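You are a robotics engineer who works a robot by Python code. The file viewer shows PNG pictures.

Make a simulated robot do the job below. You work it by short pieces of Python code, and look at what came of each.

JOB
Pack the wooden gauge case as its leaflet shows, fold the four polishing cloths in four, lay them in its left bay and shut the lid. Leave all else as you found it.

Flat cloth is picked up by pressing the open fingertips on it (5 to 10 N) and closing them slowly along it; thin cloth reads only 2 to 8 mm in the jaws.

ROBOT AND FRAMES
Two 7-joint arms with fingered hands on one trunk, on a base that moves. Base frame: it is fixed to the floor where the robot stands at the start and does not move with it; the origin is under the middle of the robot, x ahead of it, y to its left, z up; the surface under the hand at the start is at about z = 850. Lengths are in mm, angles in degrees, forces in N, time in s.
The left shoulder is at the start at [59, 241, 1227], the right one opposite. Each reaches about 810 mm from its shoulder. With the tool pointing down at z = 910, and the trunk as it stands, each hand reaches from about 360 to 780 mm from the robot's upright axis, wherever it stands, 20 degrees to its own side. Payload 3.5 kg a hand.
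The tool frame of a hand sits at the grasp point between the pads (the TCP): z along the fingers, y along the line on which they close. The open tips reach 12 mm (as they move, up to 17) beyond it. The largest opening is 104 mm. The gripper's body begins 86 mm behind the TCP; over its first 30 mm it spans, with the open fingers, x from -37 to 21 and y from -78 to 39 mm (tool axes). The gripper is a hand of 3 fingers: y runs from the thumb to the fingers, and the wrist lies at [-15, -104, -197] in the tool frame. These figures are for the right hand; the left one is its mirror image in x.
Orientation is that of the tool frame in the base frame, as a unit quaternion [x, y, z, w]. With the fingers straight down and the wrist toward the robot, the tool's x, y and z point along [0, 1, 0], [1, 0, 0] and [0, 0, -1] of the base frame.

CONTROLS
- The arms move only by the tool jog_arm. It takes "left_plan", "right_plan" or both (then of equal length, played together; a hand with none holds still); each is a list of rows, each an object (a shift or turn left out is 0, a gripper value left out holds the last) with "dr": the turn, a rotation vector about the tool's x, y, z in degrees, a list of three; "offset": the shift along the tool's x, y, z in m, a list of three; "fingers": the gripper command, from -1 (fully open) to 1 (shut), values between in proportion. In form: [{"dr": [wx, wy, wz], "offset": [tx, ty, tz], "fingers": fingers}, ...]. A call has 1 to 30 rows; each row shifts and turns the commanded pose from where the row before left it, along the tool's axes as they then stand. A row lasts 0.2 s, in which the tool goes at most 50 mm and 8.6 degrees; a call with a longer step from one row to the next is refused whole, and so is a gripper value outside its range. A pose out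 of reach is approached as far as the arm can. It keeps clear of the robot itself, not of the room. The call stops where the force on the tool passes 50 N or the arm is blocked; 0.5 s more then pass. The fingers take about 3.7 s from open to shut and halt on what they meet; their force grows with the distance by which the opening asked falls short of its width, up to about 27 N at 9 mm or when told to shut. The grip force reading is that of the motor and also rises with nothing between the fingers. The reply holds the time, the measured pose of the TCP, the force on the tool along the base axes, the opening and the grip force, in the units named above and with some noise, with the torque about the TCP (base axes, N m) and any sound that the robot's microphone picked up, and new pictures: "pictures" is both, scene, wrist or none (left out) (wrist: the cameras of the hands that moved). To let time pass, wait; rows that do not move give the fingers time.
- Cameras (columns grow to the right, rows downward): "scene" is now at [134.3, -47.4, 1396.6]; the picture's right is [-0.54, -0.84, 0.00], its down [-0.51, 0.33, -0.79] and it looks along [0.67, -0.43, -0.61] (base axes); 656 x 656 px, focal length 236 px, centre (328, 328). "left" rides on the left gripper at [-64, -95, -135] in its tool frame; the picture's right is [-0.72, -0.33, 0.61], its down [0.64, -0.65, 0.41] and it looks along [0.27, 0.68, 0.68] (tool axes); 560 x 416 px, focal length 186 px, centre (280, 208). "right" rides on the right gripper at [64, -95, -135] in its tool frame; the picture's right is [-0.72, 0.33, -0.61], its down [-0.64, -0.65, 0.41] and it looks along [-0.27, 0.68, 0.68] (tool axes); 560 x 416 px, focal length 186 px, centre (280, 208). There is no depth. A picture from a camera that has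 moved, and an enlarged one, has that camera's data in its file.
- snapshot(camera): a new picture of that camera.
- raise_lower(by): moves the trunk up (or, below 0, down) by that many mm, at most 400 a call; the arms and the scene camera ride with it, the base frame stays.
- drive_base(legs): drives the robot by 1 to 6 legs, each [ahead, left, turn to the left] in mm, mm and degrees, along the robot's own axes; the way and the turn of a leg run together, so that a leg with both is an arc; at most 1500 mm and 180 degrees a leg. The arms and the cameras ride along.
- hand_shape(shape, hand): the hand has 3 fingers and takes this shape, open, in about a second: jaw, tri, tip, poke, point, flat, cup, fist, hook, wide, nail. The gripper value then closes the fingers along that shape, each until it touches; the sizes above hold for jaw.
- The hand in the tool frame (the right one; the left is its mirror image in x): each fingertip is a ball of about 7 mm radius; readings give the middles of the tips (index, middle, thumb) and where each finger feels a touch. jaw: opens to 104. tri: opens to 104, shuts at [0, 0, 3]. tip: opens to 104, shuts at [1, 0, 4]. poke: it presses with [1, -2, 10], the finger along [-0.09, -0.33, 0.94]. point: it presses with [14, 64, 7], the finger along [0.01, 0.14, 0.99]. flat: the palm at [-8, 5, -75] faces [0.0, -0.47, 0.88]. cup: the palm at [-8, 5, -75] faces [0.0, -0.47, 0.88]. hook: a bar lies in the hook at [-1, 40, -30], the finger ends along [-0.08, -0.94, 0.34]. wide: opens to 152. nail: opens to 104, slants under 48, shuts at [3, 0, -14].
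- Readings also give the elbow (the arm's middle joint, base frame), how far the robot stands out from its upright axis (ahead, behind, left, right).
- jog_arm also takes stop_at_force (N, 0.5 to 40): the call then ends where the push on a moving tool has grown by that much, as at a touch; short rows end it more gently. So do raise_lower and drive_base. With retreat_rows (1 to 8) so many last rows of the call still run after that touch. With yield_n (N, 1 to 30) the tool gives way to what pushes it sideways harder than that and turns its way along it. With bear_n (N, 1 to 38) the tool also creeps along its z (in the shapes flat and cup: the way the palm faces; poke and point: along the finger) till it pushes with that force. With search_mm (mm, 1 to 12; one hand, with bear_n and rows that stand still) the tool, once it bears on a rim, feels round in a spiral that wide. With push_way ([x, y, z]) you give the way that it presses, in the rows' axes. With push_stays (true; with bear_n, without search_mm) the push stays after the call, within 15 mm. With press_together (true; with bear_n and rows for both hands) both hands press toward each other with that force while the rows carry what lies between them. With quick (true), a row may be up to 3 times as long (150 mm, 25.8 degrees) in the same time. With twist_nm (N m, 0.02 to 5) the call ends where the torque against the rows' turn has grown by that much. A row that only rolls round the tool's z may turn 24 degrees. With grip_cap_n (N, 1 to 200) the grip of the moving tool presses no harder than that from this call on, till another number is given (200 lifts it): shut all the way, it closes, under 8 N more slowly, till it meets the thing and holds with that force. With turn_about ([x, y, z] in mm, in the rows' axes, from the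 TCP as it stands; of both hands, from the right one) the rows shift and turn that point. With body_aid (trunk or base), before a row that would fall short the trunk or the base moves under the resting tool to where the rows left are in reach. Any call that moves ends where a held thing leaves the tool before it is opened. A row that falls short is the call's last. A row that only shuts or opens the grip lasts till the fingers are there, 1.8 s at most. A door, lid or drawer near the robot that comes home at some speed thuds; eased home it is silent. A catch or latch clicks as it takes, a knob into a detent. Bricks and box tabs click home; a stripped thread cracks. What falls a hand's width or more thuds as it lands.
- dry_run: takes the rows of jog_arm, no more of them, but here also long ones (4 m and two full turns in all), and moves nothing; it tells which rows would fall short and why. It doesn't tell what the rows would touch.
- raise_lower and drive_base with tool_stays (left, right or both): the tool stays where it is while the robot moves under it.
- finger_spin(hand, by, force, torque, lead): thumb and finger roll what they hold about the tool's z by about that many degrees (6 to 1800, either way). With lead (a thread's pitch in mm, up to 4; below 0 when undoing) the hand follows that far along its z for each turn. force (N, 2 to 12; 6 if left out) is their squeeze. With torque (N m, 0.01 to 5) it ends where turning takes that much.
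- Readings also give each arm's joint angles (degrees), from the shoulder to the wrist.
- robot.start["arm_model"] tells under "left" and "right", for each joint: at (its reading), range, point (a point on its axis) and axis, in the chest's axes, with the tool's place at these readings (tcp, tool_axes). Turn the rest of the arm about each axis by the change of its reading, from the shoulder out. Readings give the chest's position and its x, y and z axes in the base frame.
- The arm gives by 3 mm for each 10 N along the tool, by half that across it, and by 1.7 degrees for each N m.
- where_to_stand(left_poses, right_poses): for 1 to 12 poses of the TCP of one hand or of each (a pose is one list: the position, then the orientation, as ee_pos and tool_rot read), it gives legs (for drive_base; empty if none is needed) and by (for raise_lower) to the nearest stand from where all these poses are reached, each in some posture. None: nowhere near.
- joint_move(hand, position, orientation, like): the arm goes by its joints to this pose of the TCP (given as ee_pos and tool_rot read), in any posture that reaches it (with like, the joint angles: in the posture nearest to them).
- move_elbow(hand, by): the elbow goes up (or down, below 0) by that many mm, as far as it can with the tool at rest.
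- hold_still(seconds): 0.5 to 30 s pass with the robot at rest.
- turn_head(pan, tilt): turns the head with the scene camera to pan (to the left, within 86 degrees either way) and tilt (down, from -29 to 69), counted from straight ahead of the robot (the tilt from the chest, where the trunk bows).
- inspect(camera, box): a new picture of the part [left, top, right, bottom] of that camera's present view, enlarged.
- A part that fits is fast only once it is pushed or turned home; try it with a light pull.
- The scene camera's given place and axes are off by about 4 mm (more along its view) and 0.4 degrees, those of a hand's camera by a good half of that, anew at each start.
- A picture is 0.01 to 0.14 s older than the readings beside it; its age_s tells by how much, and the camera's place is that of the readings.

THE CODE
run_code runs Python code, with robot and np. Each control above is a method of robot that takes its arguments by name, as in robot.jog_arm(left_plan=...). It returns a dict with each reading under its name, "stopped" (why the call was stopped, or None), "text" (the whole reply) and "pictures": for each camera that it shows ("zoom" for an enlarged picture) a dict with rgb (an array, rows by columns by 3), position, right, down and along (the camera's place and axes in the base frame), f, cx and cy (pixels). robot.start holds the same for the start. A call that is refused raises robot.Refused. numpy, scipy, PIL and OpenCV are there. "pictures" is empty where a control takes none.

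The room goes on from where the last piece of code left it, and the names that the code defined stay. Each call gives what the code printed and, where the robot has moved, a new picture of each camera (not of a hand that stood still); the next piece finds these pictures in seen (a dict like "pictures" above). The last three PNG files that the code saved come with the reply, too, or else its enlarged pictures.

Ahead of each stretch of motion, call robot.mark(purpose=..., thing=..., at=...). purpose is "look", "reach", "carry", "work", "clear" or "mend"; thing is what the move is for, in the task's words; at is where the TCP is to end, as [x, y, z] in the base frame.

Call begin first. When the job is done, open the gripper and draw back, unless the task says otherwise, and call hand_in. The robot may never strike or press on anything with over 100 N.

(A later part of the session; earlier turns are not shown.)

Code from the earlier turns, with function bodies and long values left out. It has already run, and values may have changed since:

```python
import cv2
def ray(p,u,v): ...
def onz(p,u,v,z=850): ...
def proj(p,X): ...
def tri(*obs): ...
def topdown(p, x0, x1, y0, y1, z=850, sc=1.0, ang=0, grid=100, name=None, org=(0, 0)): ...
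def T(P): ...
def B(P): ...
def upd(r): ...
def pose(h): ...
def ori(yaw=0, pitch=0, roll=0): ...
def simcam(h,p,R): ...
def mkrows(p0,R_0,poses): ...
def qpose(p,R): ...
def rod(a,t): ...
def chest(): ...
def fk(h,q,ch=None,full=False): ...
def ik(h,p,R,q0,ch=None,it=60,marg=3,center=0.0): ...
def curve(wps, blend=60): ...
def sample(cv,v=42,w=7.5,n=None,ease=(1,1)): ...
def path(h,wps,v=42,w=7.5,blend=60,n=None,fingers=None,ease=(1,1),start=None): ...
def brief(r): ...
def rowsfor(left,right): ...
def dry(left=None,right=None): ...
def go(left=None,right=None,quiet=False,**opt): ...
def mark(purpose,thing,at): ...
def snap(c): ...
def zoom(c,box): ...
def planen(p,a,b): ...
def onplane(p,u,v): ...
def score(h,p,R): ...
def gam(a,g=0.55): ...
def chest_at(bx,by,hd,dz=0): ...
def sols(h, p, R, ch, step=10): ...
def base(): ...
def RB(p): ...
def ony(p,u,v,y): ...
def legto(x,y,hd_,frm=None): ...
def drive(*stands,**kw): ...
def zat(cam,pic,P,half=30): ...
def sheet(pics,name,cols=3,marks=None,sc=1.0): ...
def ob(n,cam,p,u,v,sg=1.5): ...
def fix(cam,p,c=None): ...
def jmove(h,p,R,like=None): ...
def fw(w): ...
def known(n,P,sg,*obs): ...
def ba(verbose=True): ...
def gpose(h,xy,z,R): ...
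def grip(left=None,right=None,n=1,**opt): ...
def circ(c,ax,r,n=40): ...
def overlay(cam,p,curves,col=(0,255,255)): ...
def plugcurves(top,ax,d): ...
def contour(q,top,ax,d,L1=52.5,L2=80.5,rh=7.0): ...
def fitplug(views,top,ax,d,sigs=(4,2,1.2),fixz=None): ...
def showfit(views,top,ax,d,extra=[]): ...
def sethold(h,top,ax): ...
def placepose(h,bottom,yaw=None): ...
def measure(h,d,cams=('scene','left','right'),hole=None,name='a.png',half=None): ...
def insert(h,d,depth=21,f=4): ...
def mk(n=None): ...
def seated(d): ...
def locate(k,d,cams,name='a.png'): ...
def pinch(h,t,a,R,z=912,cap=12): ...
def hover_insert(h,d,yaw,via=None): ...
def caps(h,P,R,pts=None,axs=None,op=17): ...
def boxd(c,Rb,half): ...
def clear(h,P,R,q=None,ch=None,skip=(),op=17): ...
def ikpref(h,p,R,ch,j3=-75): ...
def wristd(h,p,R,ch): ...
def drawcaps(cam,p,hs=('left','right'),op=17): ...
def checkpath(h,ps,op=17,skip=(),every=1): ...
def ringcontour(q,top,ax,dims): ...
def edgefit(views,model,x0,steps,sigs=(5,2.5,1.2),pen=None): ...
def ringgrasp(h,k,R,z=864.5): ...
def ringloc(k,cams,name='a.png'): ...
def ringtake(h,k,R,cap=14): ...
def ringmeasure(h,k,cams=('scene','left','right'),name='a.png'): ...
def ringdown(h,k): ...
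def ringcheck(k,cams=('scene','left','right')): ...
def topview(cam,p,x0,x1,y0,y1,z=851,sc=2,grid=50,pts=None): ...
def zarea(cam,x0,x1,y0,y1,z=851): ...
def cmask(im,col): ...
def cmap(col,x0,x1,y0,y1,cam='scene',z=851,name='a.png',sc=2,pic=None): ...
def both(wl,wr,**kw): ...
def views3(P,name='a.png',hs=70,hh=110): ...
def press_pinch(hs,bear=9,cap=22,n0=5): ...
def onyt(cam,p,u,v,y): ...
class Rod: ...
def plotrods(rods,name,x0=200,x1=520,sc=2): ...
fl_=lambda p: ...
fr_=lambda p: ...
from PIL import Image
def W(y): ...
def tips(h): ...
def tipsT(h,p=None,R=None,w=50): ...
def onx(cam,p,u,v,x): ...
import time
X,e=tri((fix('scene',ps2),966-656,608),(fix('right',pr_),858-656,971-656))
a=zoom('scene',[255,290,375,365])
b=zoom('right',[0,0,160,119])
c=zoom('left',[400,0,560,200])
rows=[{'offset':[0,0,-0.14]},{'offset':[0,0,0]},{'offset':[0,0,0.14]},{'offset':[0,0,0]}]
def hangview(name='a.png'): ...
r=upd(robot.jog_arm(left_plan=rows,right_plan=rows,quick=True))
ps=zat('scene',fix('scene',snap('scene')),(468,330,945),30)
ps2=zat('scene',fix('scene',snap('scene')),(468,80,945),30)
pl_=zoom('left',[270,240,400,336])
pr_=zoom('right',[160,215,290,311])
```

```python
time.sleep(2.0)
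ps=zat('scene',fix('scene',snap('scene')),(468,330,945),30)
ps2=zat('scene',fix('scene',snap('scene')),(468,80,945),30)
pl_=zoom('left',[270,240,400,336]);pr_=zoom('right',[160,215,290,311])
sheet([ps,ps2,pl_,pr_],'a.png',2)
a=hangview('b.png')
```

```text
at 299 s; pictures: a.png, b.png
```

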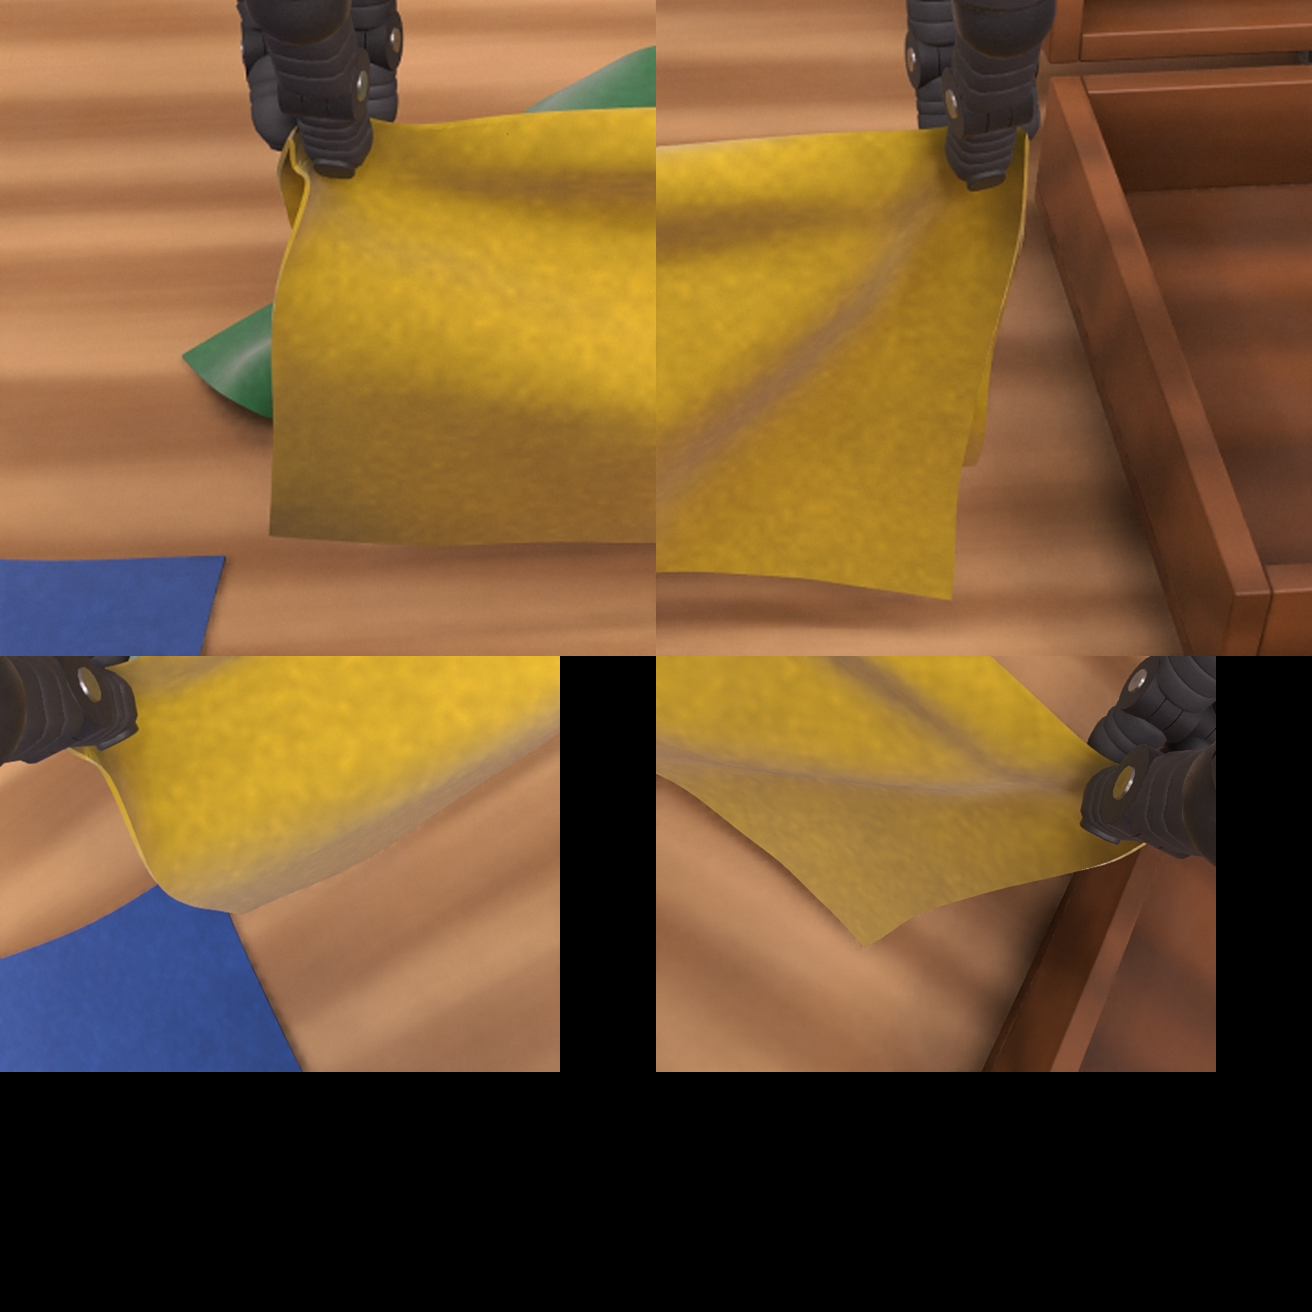

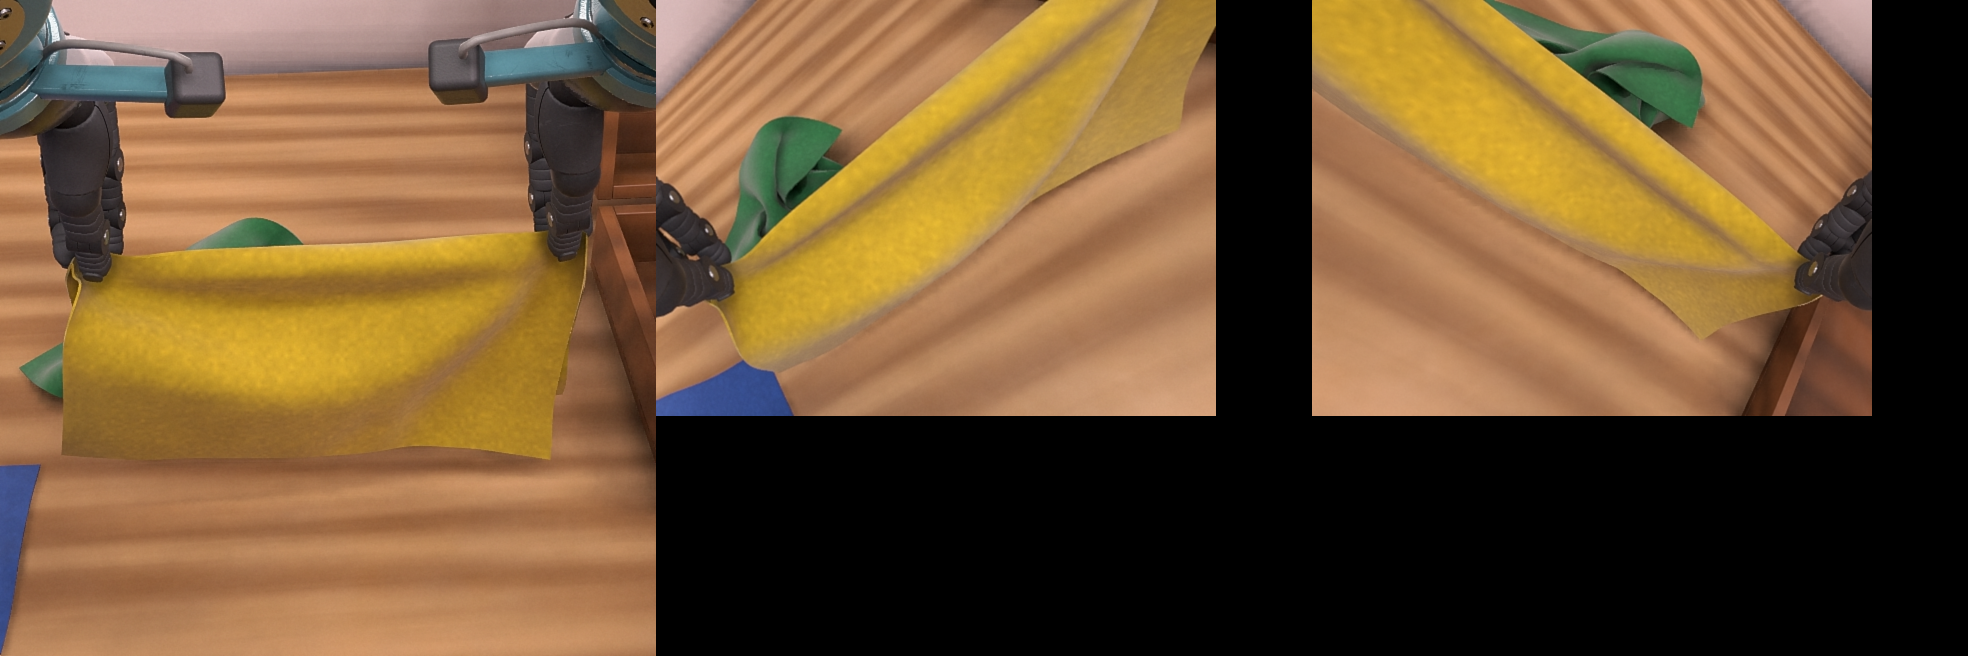

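```python
P1=onx('scene',ps2,975-656,466,470);print(P1,[onx('scene',ps2,975-656,466,x) for x in (450,460,480,490,500)])
X,e=tri((fix('scene',ps),270,535),(fix('left',pl_),243,912-656));print('NL',T(X),e,np.linalg.norm(T(X)-[468,320,1012]))
X,e=tri((fix('scene',ps2),951-656,600),(fix('right',pr_),866-656,947-656));print('NR',T(X),e,np.linalg.norm(T(X)-[468,90,1012]))
s=fix('scene',snap('scene'))
a=zat('scene',s,P1+[0,0,15],12);b=zat('scene',s,(468,335,985),12)
sheet([a,b],'a.png',2)
```

```text
[470.   78.5 897.1] [array([450. ,  84. , 916.7]), array([460. ,  81.3, 906.9]), array([480. ,  75.8, 887.3]), array([490. ,  73.1, 877.6]), array([500. ,  70.3, 867.8])]
NL [445.2 353.4 897.6] [1.4, 1.4] 121.35143854342773
NR [448.2  86.  868.1] [0.4, 0.4] 145.28362856181022
at 299 s; pictures: a.png
```

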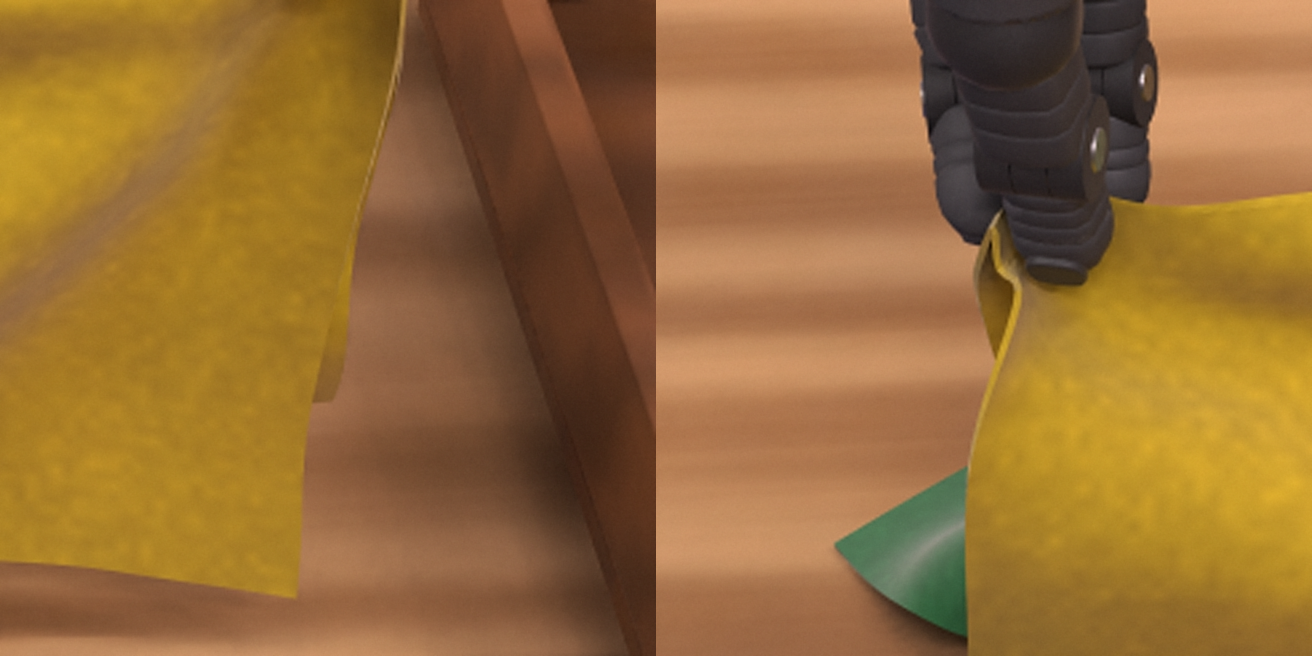

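```python
mark('work','yellow polishing cloth',(243,205,872))
def W(y): return [((430,y,992),ori(0,0)),((365,y,968),ori(0,3)),((305,y,922),ori(0,8)),((268,y,882),ori(0,13)),((243,y,872),ori(0,15))]
pl,pr=both(W(320.2),W(90),v=24,blend=25)
if dry(pl,pr):
    go(pl,pr)
    C,P,p=cmap('yellow',190,470,30,400,name='b.png')
    views3((300,205,860),'a.png',hs=90)
```

```text
13 rows: every row is in reach
t=301.9 stopped=None
L p=[242.9 319.3 872.8] ori=[-0.  15.1 -0.4] F=[0.2 0.7 0.5] w=0.0 gf=22.2 jaw q=[72, 33, -110, 127, 3, -91, 107]
R p=[242.7  90.  871.6] ori=[-0.  15.3  0.2] F=[ 0.9 -0.2  0.4] w=0.0 gf=22.2 jaw q=[57, 43, -94, 130, -4, -88, 94]
left joints allow a turn about the tool's z of: [90.0, -60.0]
right joints allow a turn about the tool's z of: [70.0, -90.0]
yellow area 20635 {'FL': [342.0, 343.0], 'FR': [370.0, 94.0], 'NL': [254.0, 308.0], 'NR': [250.0, 99.0]}
at 302 s; pictures: scene, right, left, b.png, a.png
```

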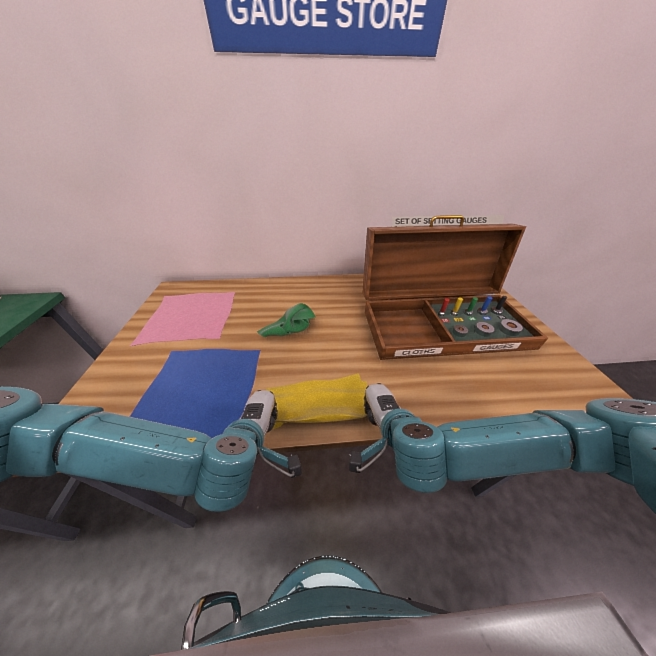

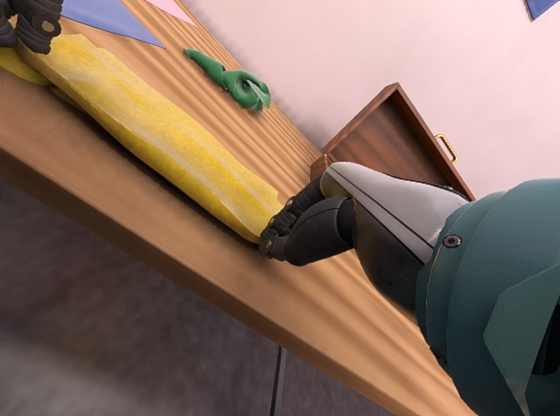

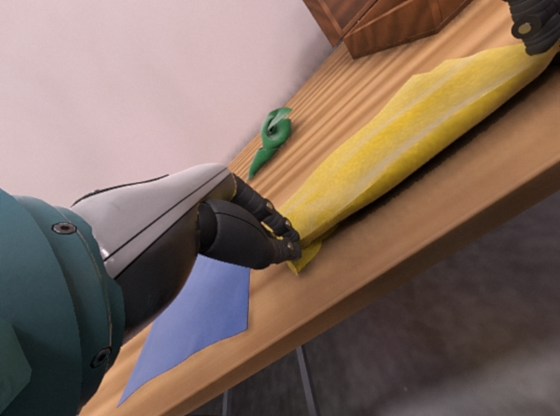

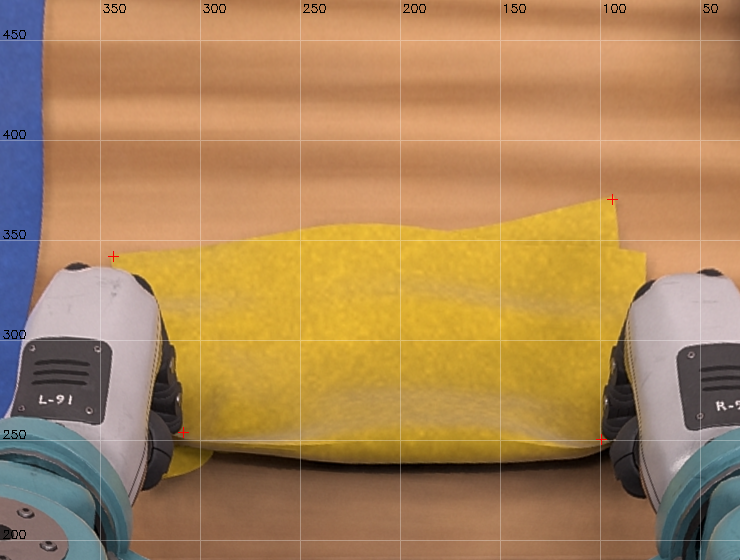

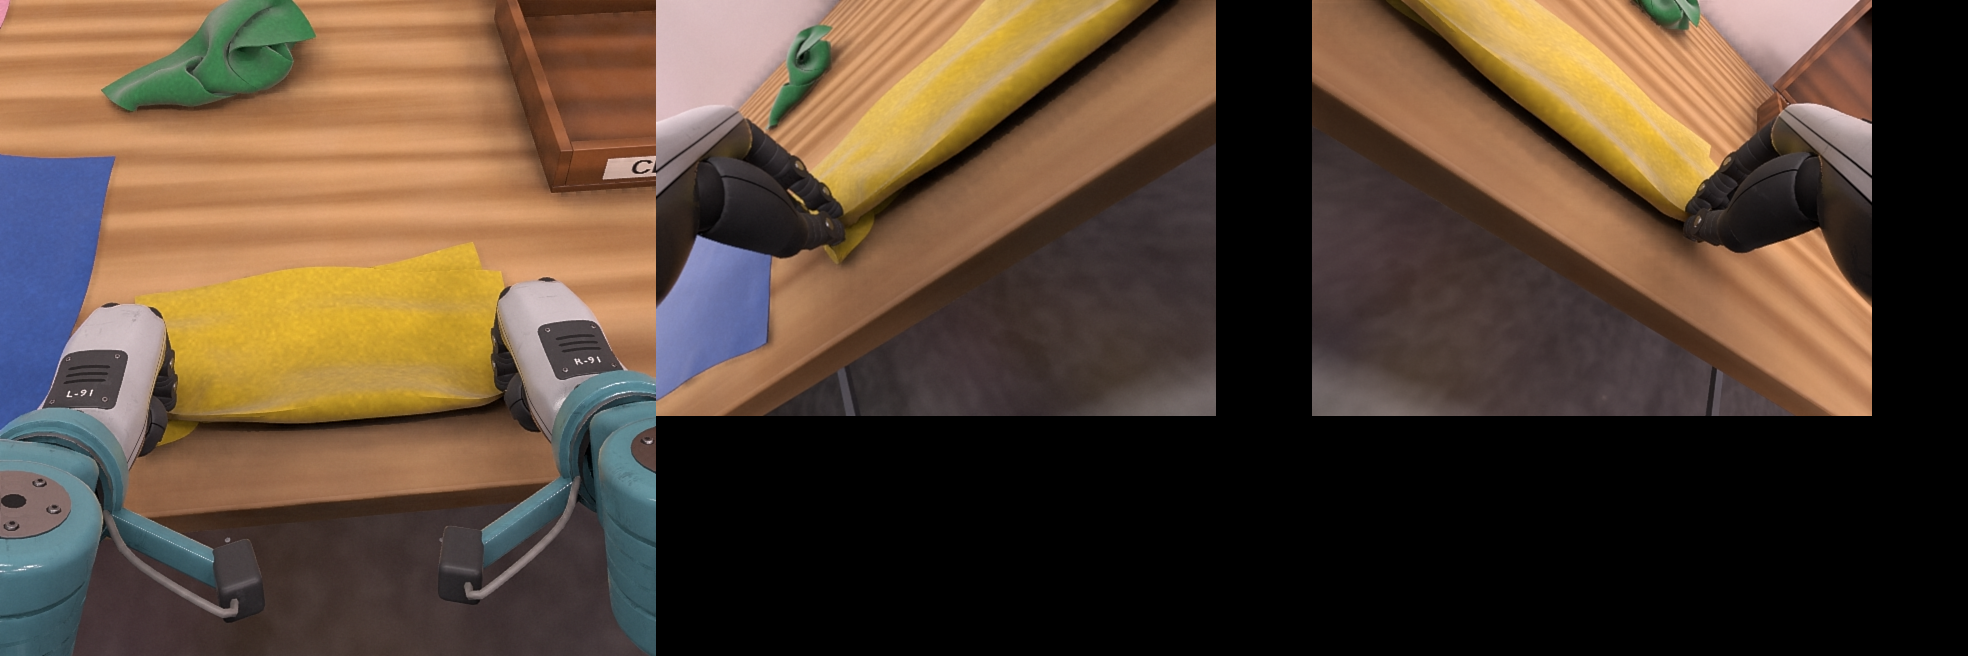

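```python
s=fix('scene',snap('scene'))
a=zat('scene',s,(310,290,855),30);b=zat('scene',s,(310,130,855),30)
c=zoom('right',[0,10,160,129]);d=zoom('left',[390,20,560,146]);e=zoom('left',[250,170,390,284]);f=zoom('right',[170,140,310,254])
sheet([a,b],'a.png',2);sheet([c,d,e,f],'b.png',2)
```

```text
at 302 s; pictures: a.png, b.png
```

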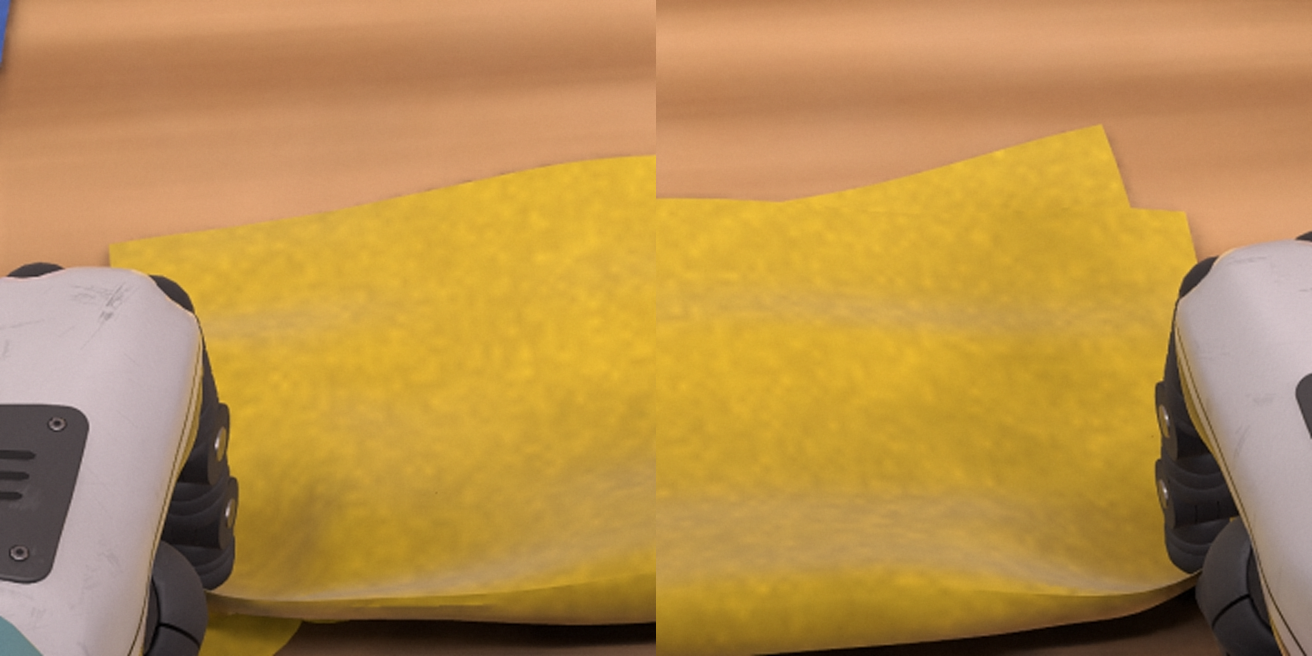

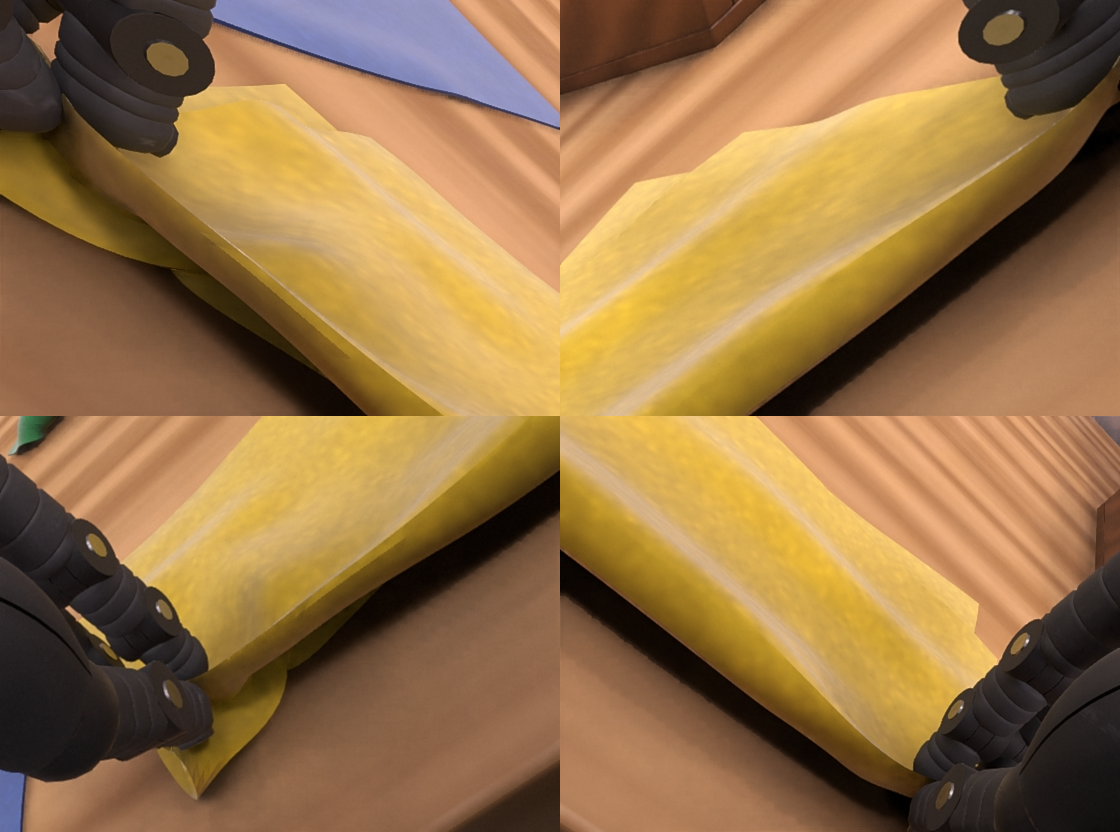

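```python
mark('mend','yellow polishing cloth',(283,205,873))
def W(y): return [((292,y,918),None),((345,y,968),None),((386,y,972),ori(0,12))]
pl,pr=both(W(320.2),W(90),v=24,blend=15)
go(pl,pr,quiet=True)
hangview('b.png')
def W(y): return [((371,y,958),None),((325,y,912),None),((294,y,881),None),((283,y,873),ori(0,15))]
pl,pr=both(W(320.2),W(90),v=20,blend=15)
go(pl,pr)
C,P,p=cmap('yellow',190,470,30,400,name='c.png')
views3((320,205,860),'a.png',hs=90)
```

```text
t=307.5 stopped=None
L p=[282.3 320.4 873.4] ori=[ 0.2 14.4 -0.1] F=[-0.1  1.4  0.7] w=0.0 gf=21.6 jaw q=[74, 32, -107, 120, 7, -85, 104]
R p=[282.   90.9 872.9] ori=[-0.1 14.7  0.2] F=[ 1.1 -0.1  0.4] w=0.0 gf=22.3 jaw q=[59, 42, -90, 124, 1, -82, 91]
left joints allow a turn about the tool's z of: [90.0, -80.0]
right joints allow a turn about the tool's z of: [80.0, -80.0]
yellow area 15778 {'FL': [353.0, 317.0], 'FR': [348.0, 93.0], 'NL': [253.0, 333.0], 'NR': [285.0, 116.0]}
at 308 s; pictures: scene, right, left, b.png, c.png, a.png
```

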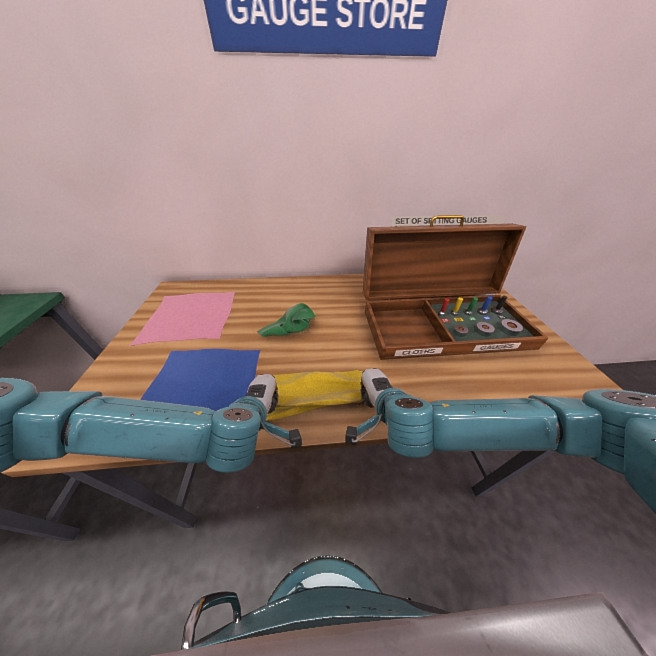

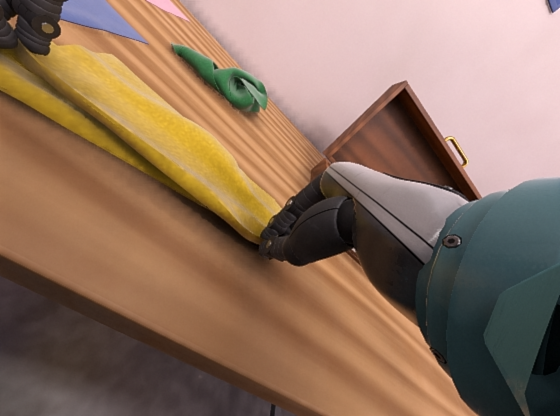

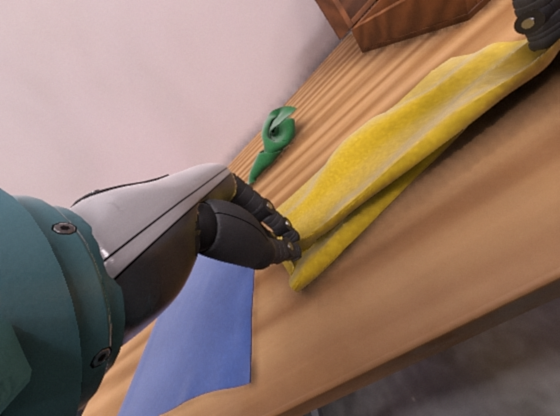

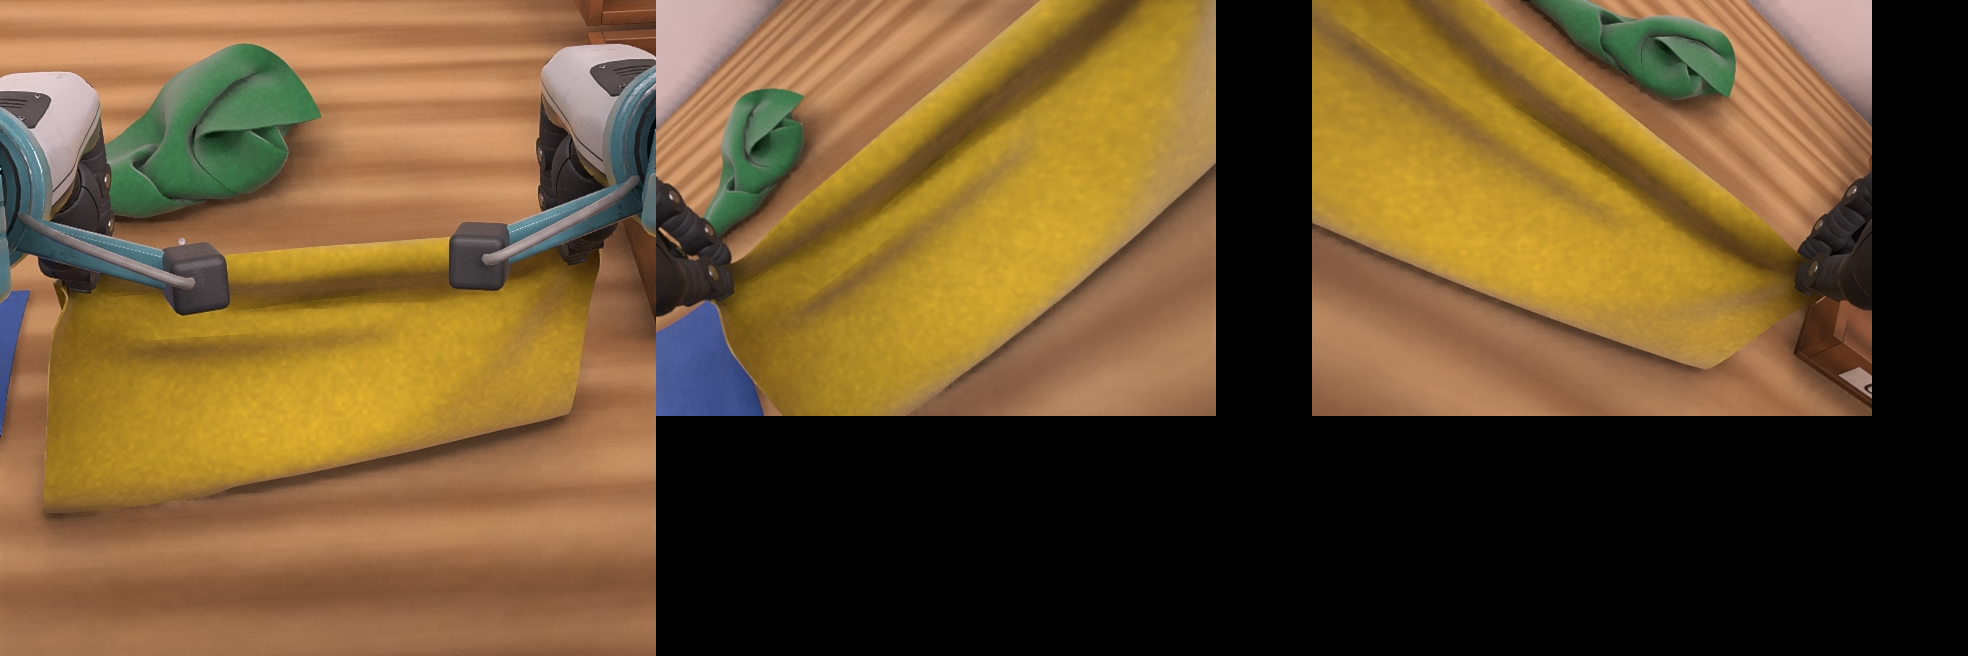

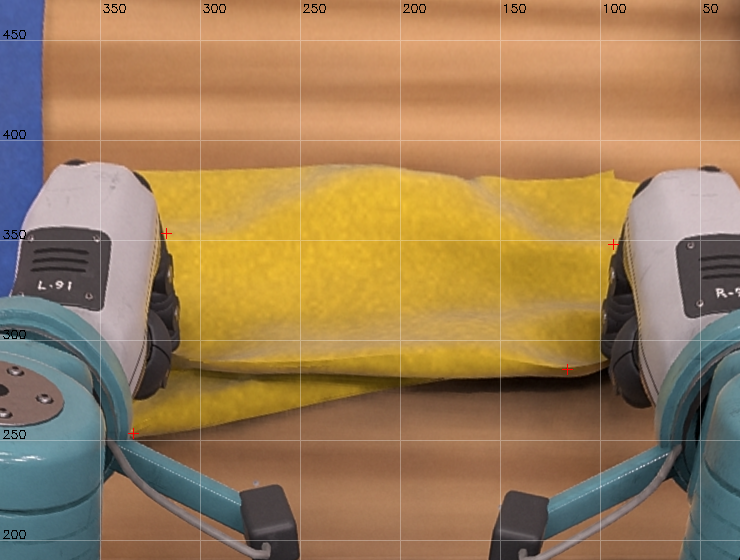

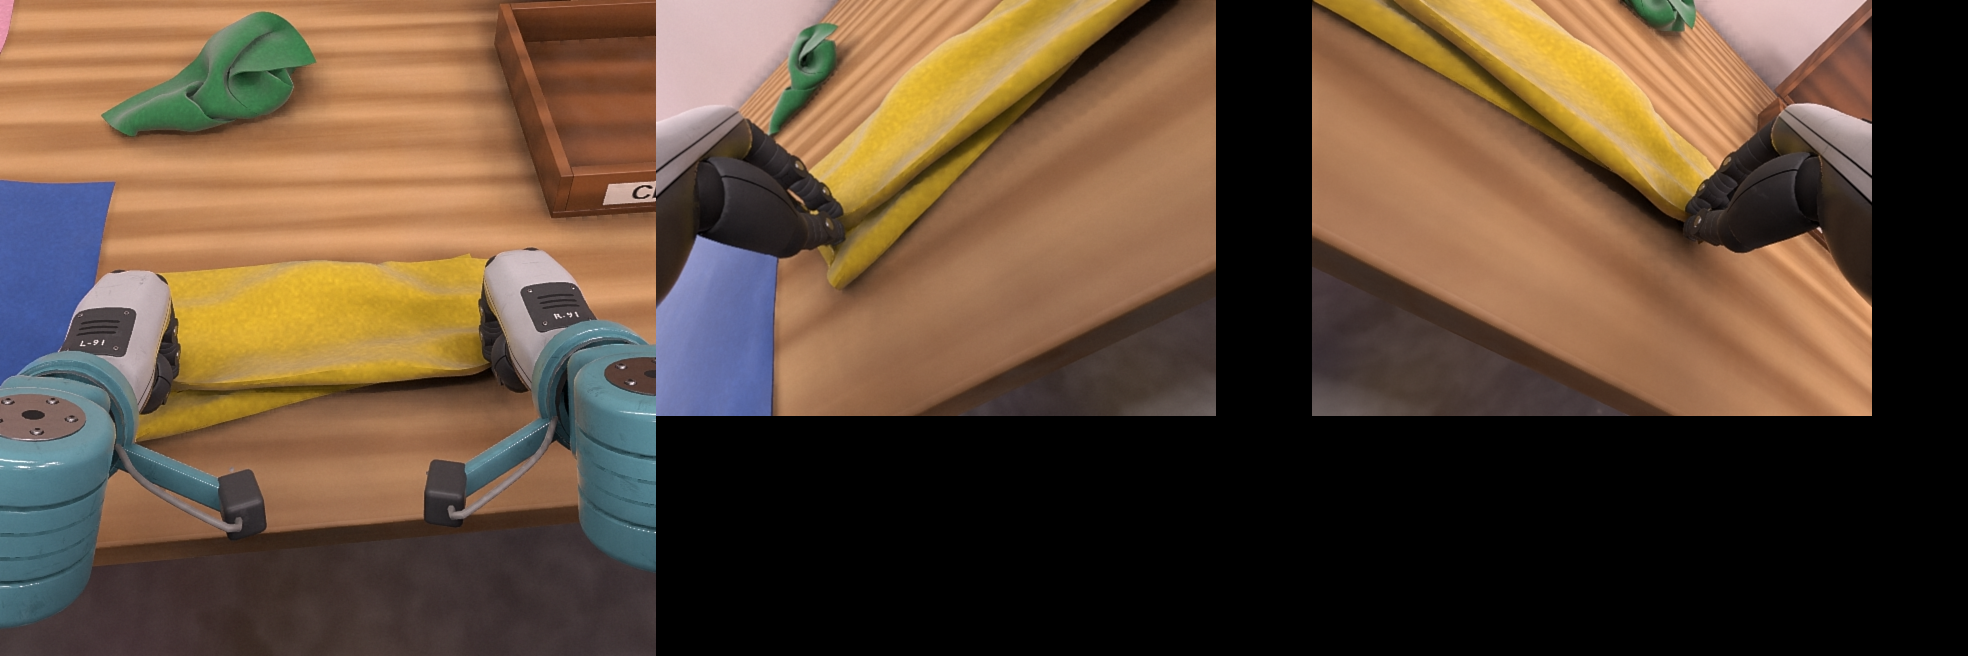

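```python
mark('clear','yellow polishing cloth',(300,205,960))
grip(left=fw(20),right=fw(20))
pl,pr=both([((283,321,900),ori(0,12)),((290,345,950),ori(-25,5))],[((283,90,900),ori(0,12)),((290,66,950),ori(25,5))],v=25,blend=15,fl=fw(50),fr=fw(50))
if dry(pl,pr):
    go(pl,pr)
    C,P,p=cmap('yellow',190,470,30,400,name='c.png')
    sheet([zoom('left',[200,60,560,330]),zoom('right',[0,60,360,330])],'a.png',2)
```

```text
t=308.7 stopped=None
L p=[282.5 320.3 873.5] ori=[ 0.2 14.9  0. ] F=[ 0.2  1.5 -0.6] w=20.9 gf=0.1 jaw q=[74, 32, -107, 120, 7, -85, 104]
R p=[282.8  90.7 872.9] ori=[-0.1 15.3  0.2] F=[ 1.2 -0.1  0.2] w=21.7 gf=0.1 jaw q=[59, 42, -90, 124, 0, -82, 91]
left_mean force: [0.59, 1.28, -0.16]
right_mean force: [1.13, -0.38, 0.38]
left joints allow a turn about the tool's z of: [90.0, -80.0]
right joints allow a turn about the tool's z of: [80.0, -80.0]
7 rows: every row is in reach
t=310.6 stopped=None
L p=[291.1 345.2 950.3] ori=[-25.3   4.9  -0.1] F=[ 0.6  0.9 -0.5] w=47.9 gf=0.1 jaw q=[94, 48, -106, 124, 38, -55, 70]
R p=[290.2  66.2 950. ] ori=[25.2  4.8  0.3] F=[ 0.2 -0.  -0.4] w=49.0 gf=0.0 jaw q=[76, 56, -86, 126, 40, -59, 56]
left joints allow a turn about the tool's z of: [30.0, -120.0]
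right joints allow a turn about the tool's z of: [120.0, -210.0]
yellow area 22216 {'FL': [352.0, 338.0], 'FR': [350.0, 77.0], 'NL': [251.0, 333.0], 'NR': [269.0, 76.0]}
at 311 s; pictures: scene, right, left, c.png, a.png
```

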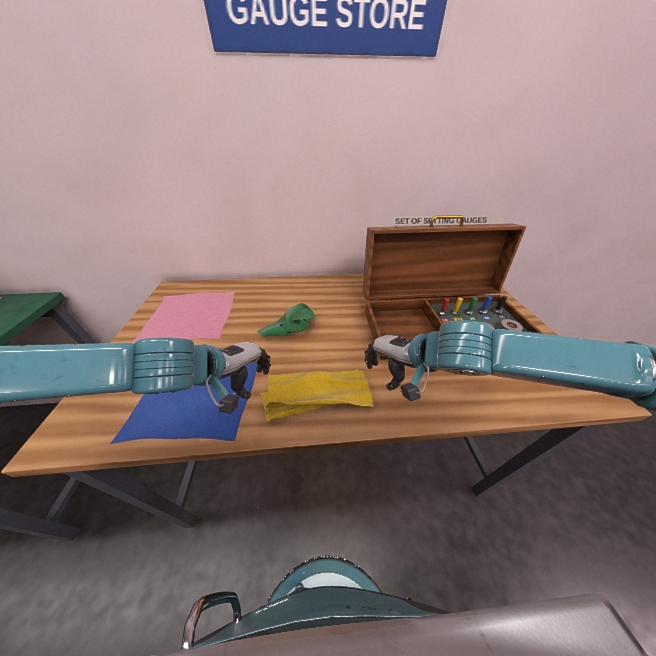

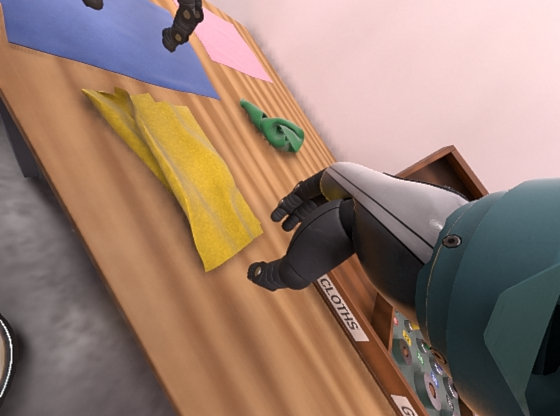

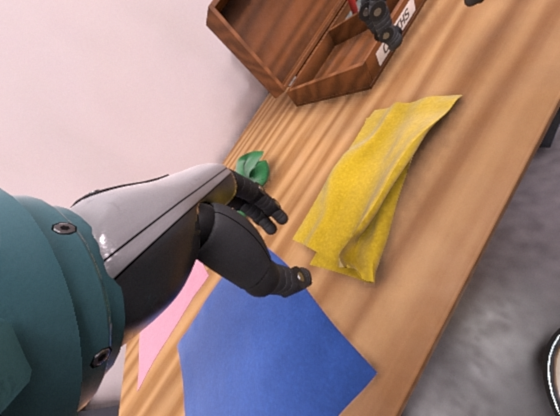

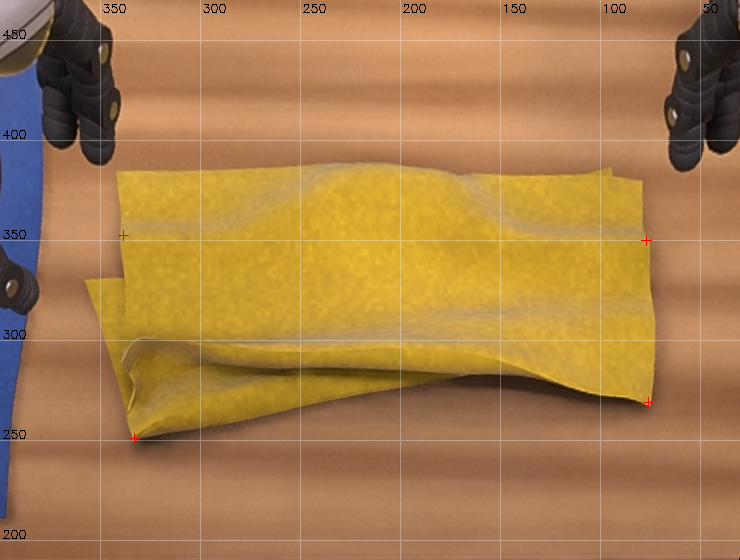

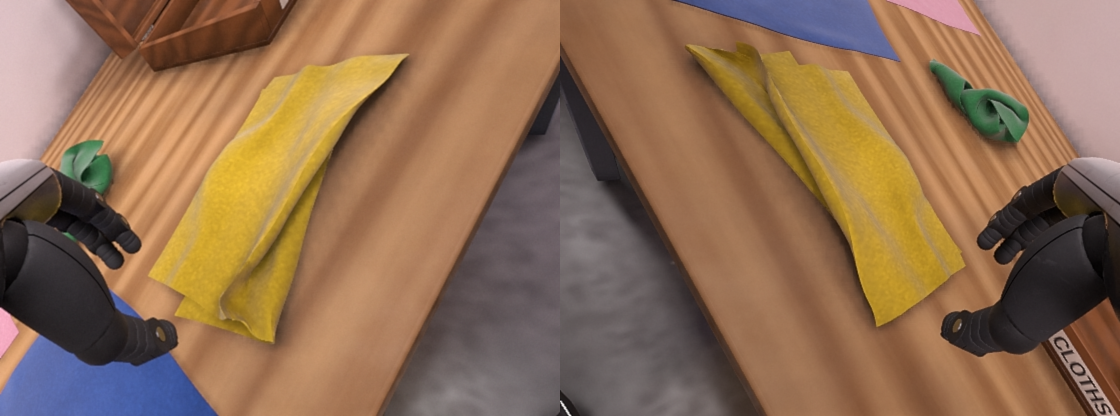

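```python
a=zoom('left',[285,205,395,290]);b=zoom('left',[355,80,470,165]);c=zoom('right',[70,75,195,168]);d=zoom('right',[160,185,280,275])
sheet([a,b,c,d],'a.png',2)
s=fix('scene',snap('scene'))
sheet([zat('scene',s,(310,310,855),30),zat('scene',s,(320,120,855),30)],'b.png',2)
```

```text
at 311 s; pictures: a.png, b.png
```

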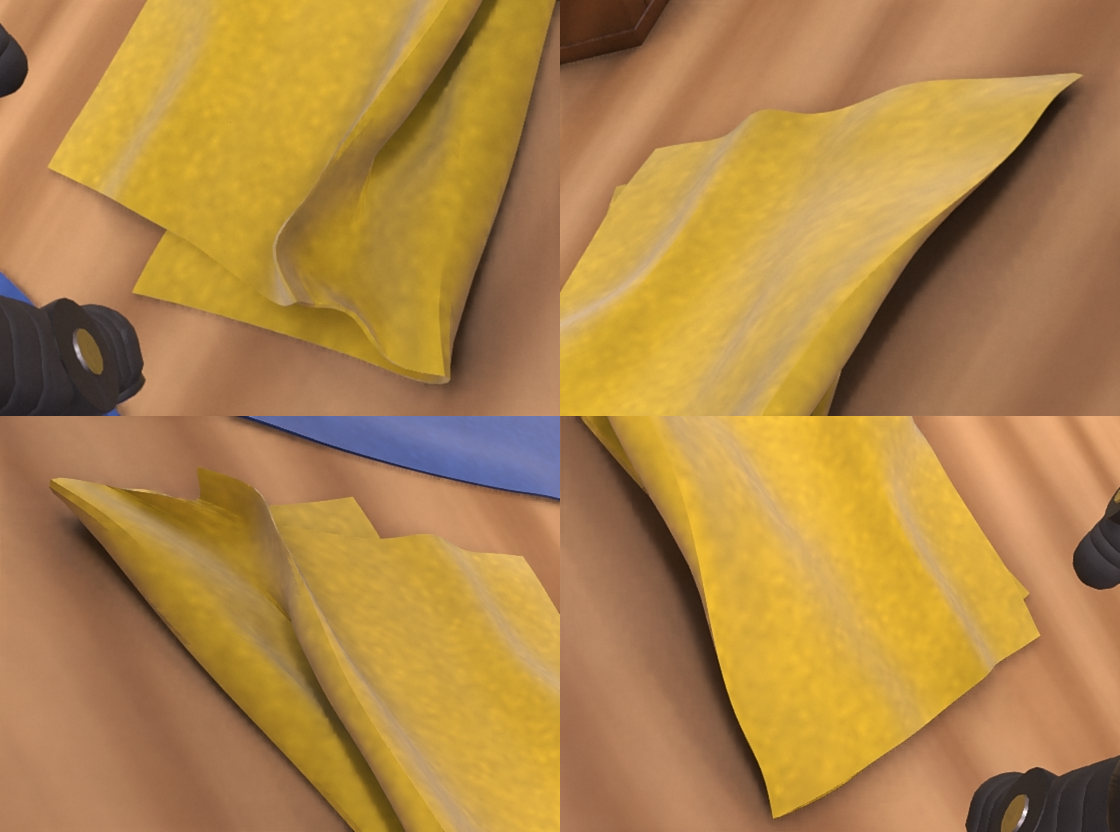

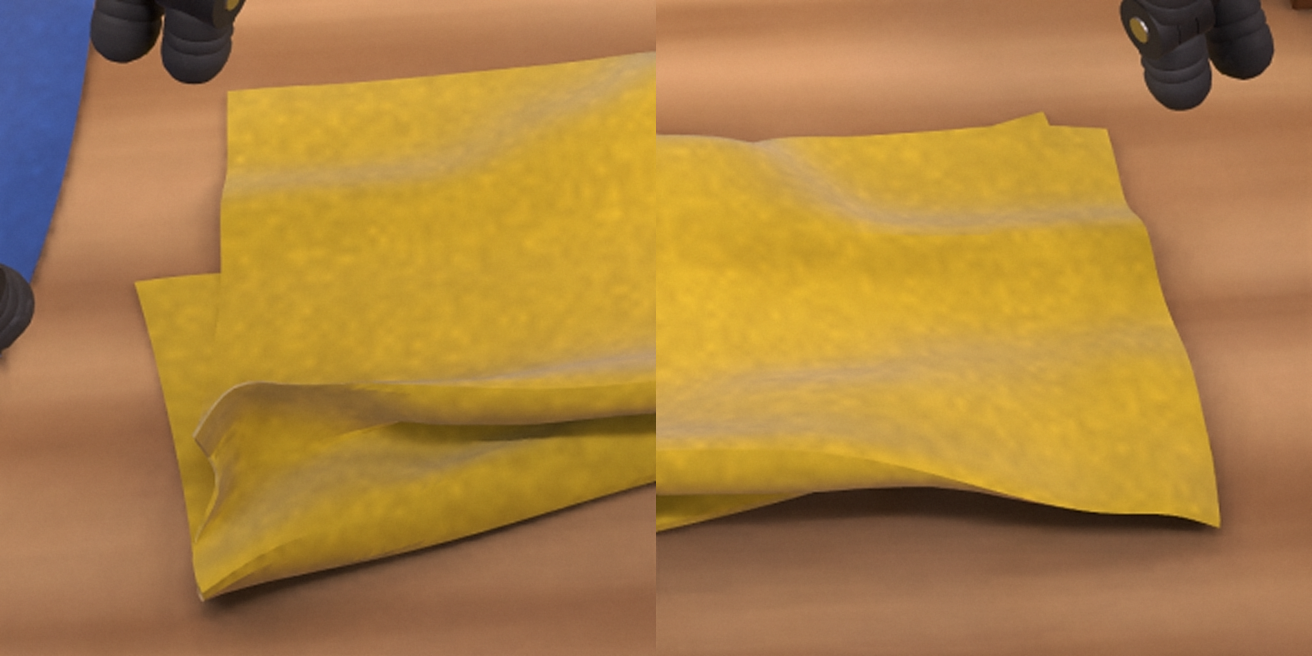

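```python
def hangrod(x,h,Lb,sp=30,L=270,mu=0.5):
    r=Rod(L=L,Lb=Lb,mu=mu,sp=sp);k=r.k
    for i in range(r.N+1):
        r.X[i]=[x,h-(k-i)*r.h] if i<=k else [x+(i-k)*r.h*0.9,h-(i-k)*r.h*0.436]
    r.run([(x,h+0.01)],T_=0.5);r.log=[];return r
def plot2(rods,name,x0=170,x1=520,H=290,sc=2):
    ims=[]
    for r_ in rods:
        im=np.full((H*sc,(x1-x0)*sc,3),255,np.uint8)
        for gx in range((x0//50+1)*50,x1,50):cv2.line(im,((gx-x0)*sc,0),((gx-x0)*sc,H*sc),(220,220,220));cv2.putText(im,str(gx),((gx-x0)*sc,12),0,0.4,(0,0,0))
        for i,X in enumerate(r_.log):
            cv2.polylines(im,[np.c_[(X[:,0]-x0)*sc,(H-10-X[:,1])*sc].astype(np.int32)],False,[(200,0,0),(0,150,0),(0,0,200),(150,0,150),(0,0,0),(200,120,0)][i%6],1,cv2.LINE_AA)
        ims.append(im)
    while len(ims)%2:ims.append(ims[0]*0)
    Image.fromarray(np.vstack([np.hstack(ims[i:i+2]) for i in range(0,len(ims),2)])).save(name)
rods=[]
for Lb in (17,25):
    r=hangrod(440,250,Lb)
    r.run([(390,228),(340,200)],110);r.run([(290,150),(270,115)],110);r.run([(275,90),(310,62)],100);r.run([(345,38),(362,20)],80)
    rods.append(r);print(Lb,[np.round(X[0]).tolist() for X in r.log],'nose',r.X[:,0].min().round())
plot2(rods,'a.png')
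```

```text
17 [[422.0, -0.0], [422.0, 0.0], [422.0, 0.0], [422.0, 0.0]] nose 280.0
25 [[430.0, -0.0], [430.0, 0.0], [430.0, 0.0], [430.0, 0.0]] nose 283.0
at 311 s; pictures: a.png
```

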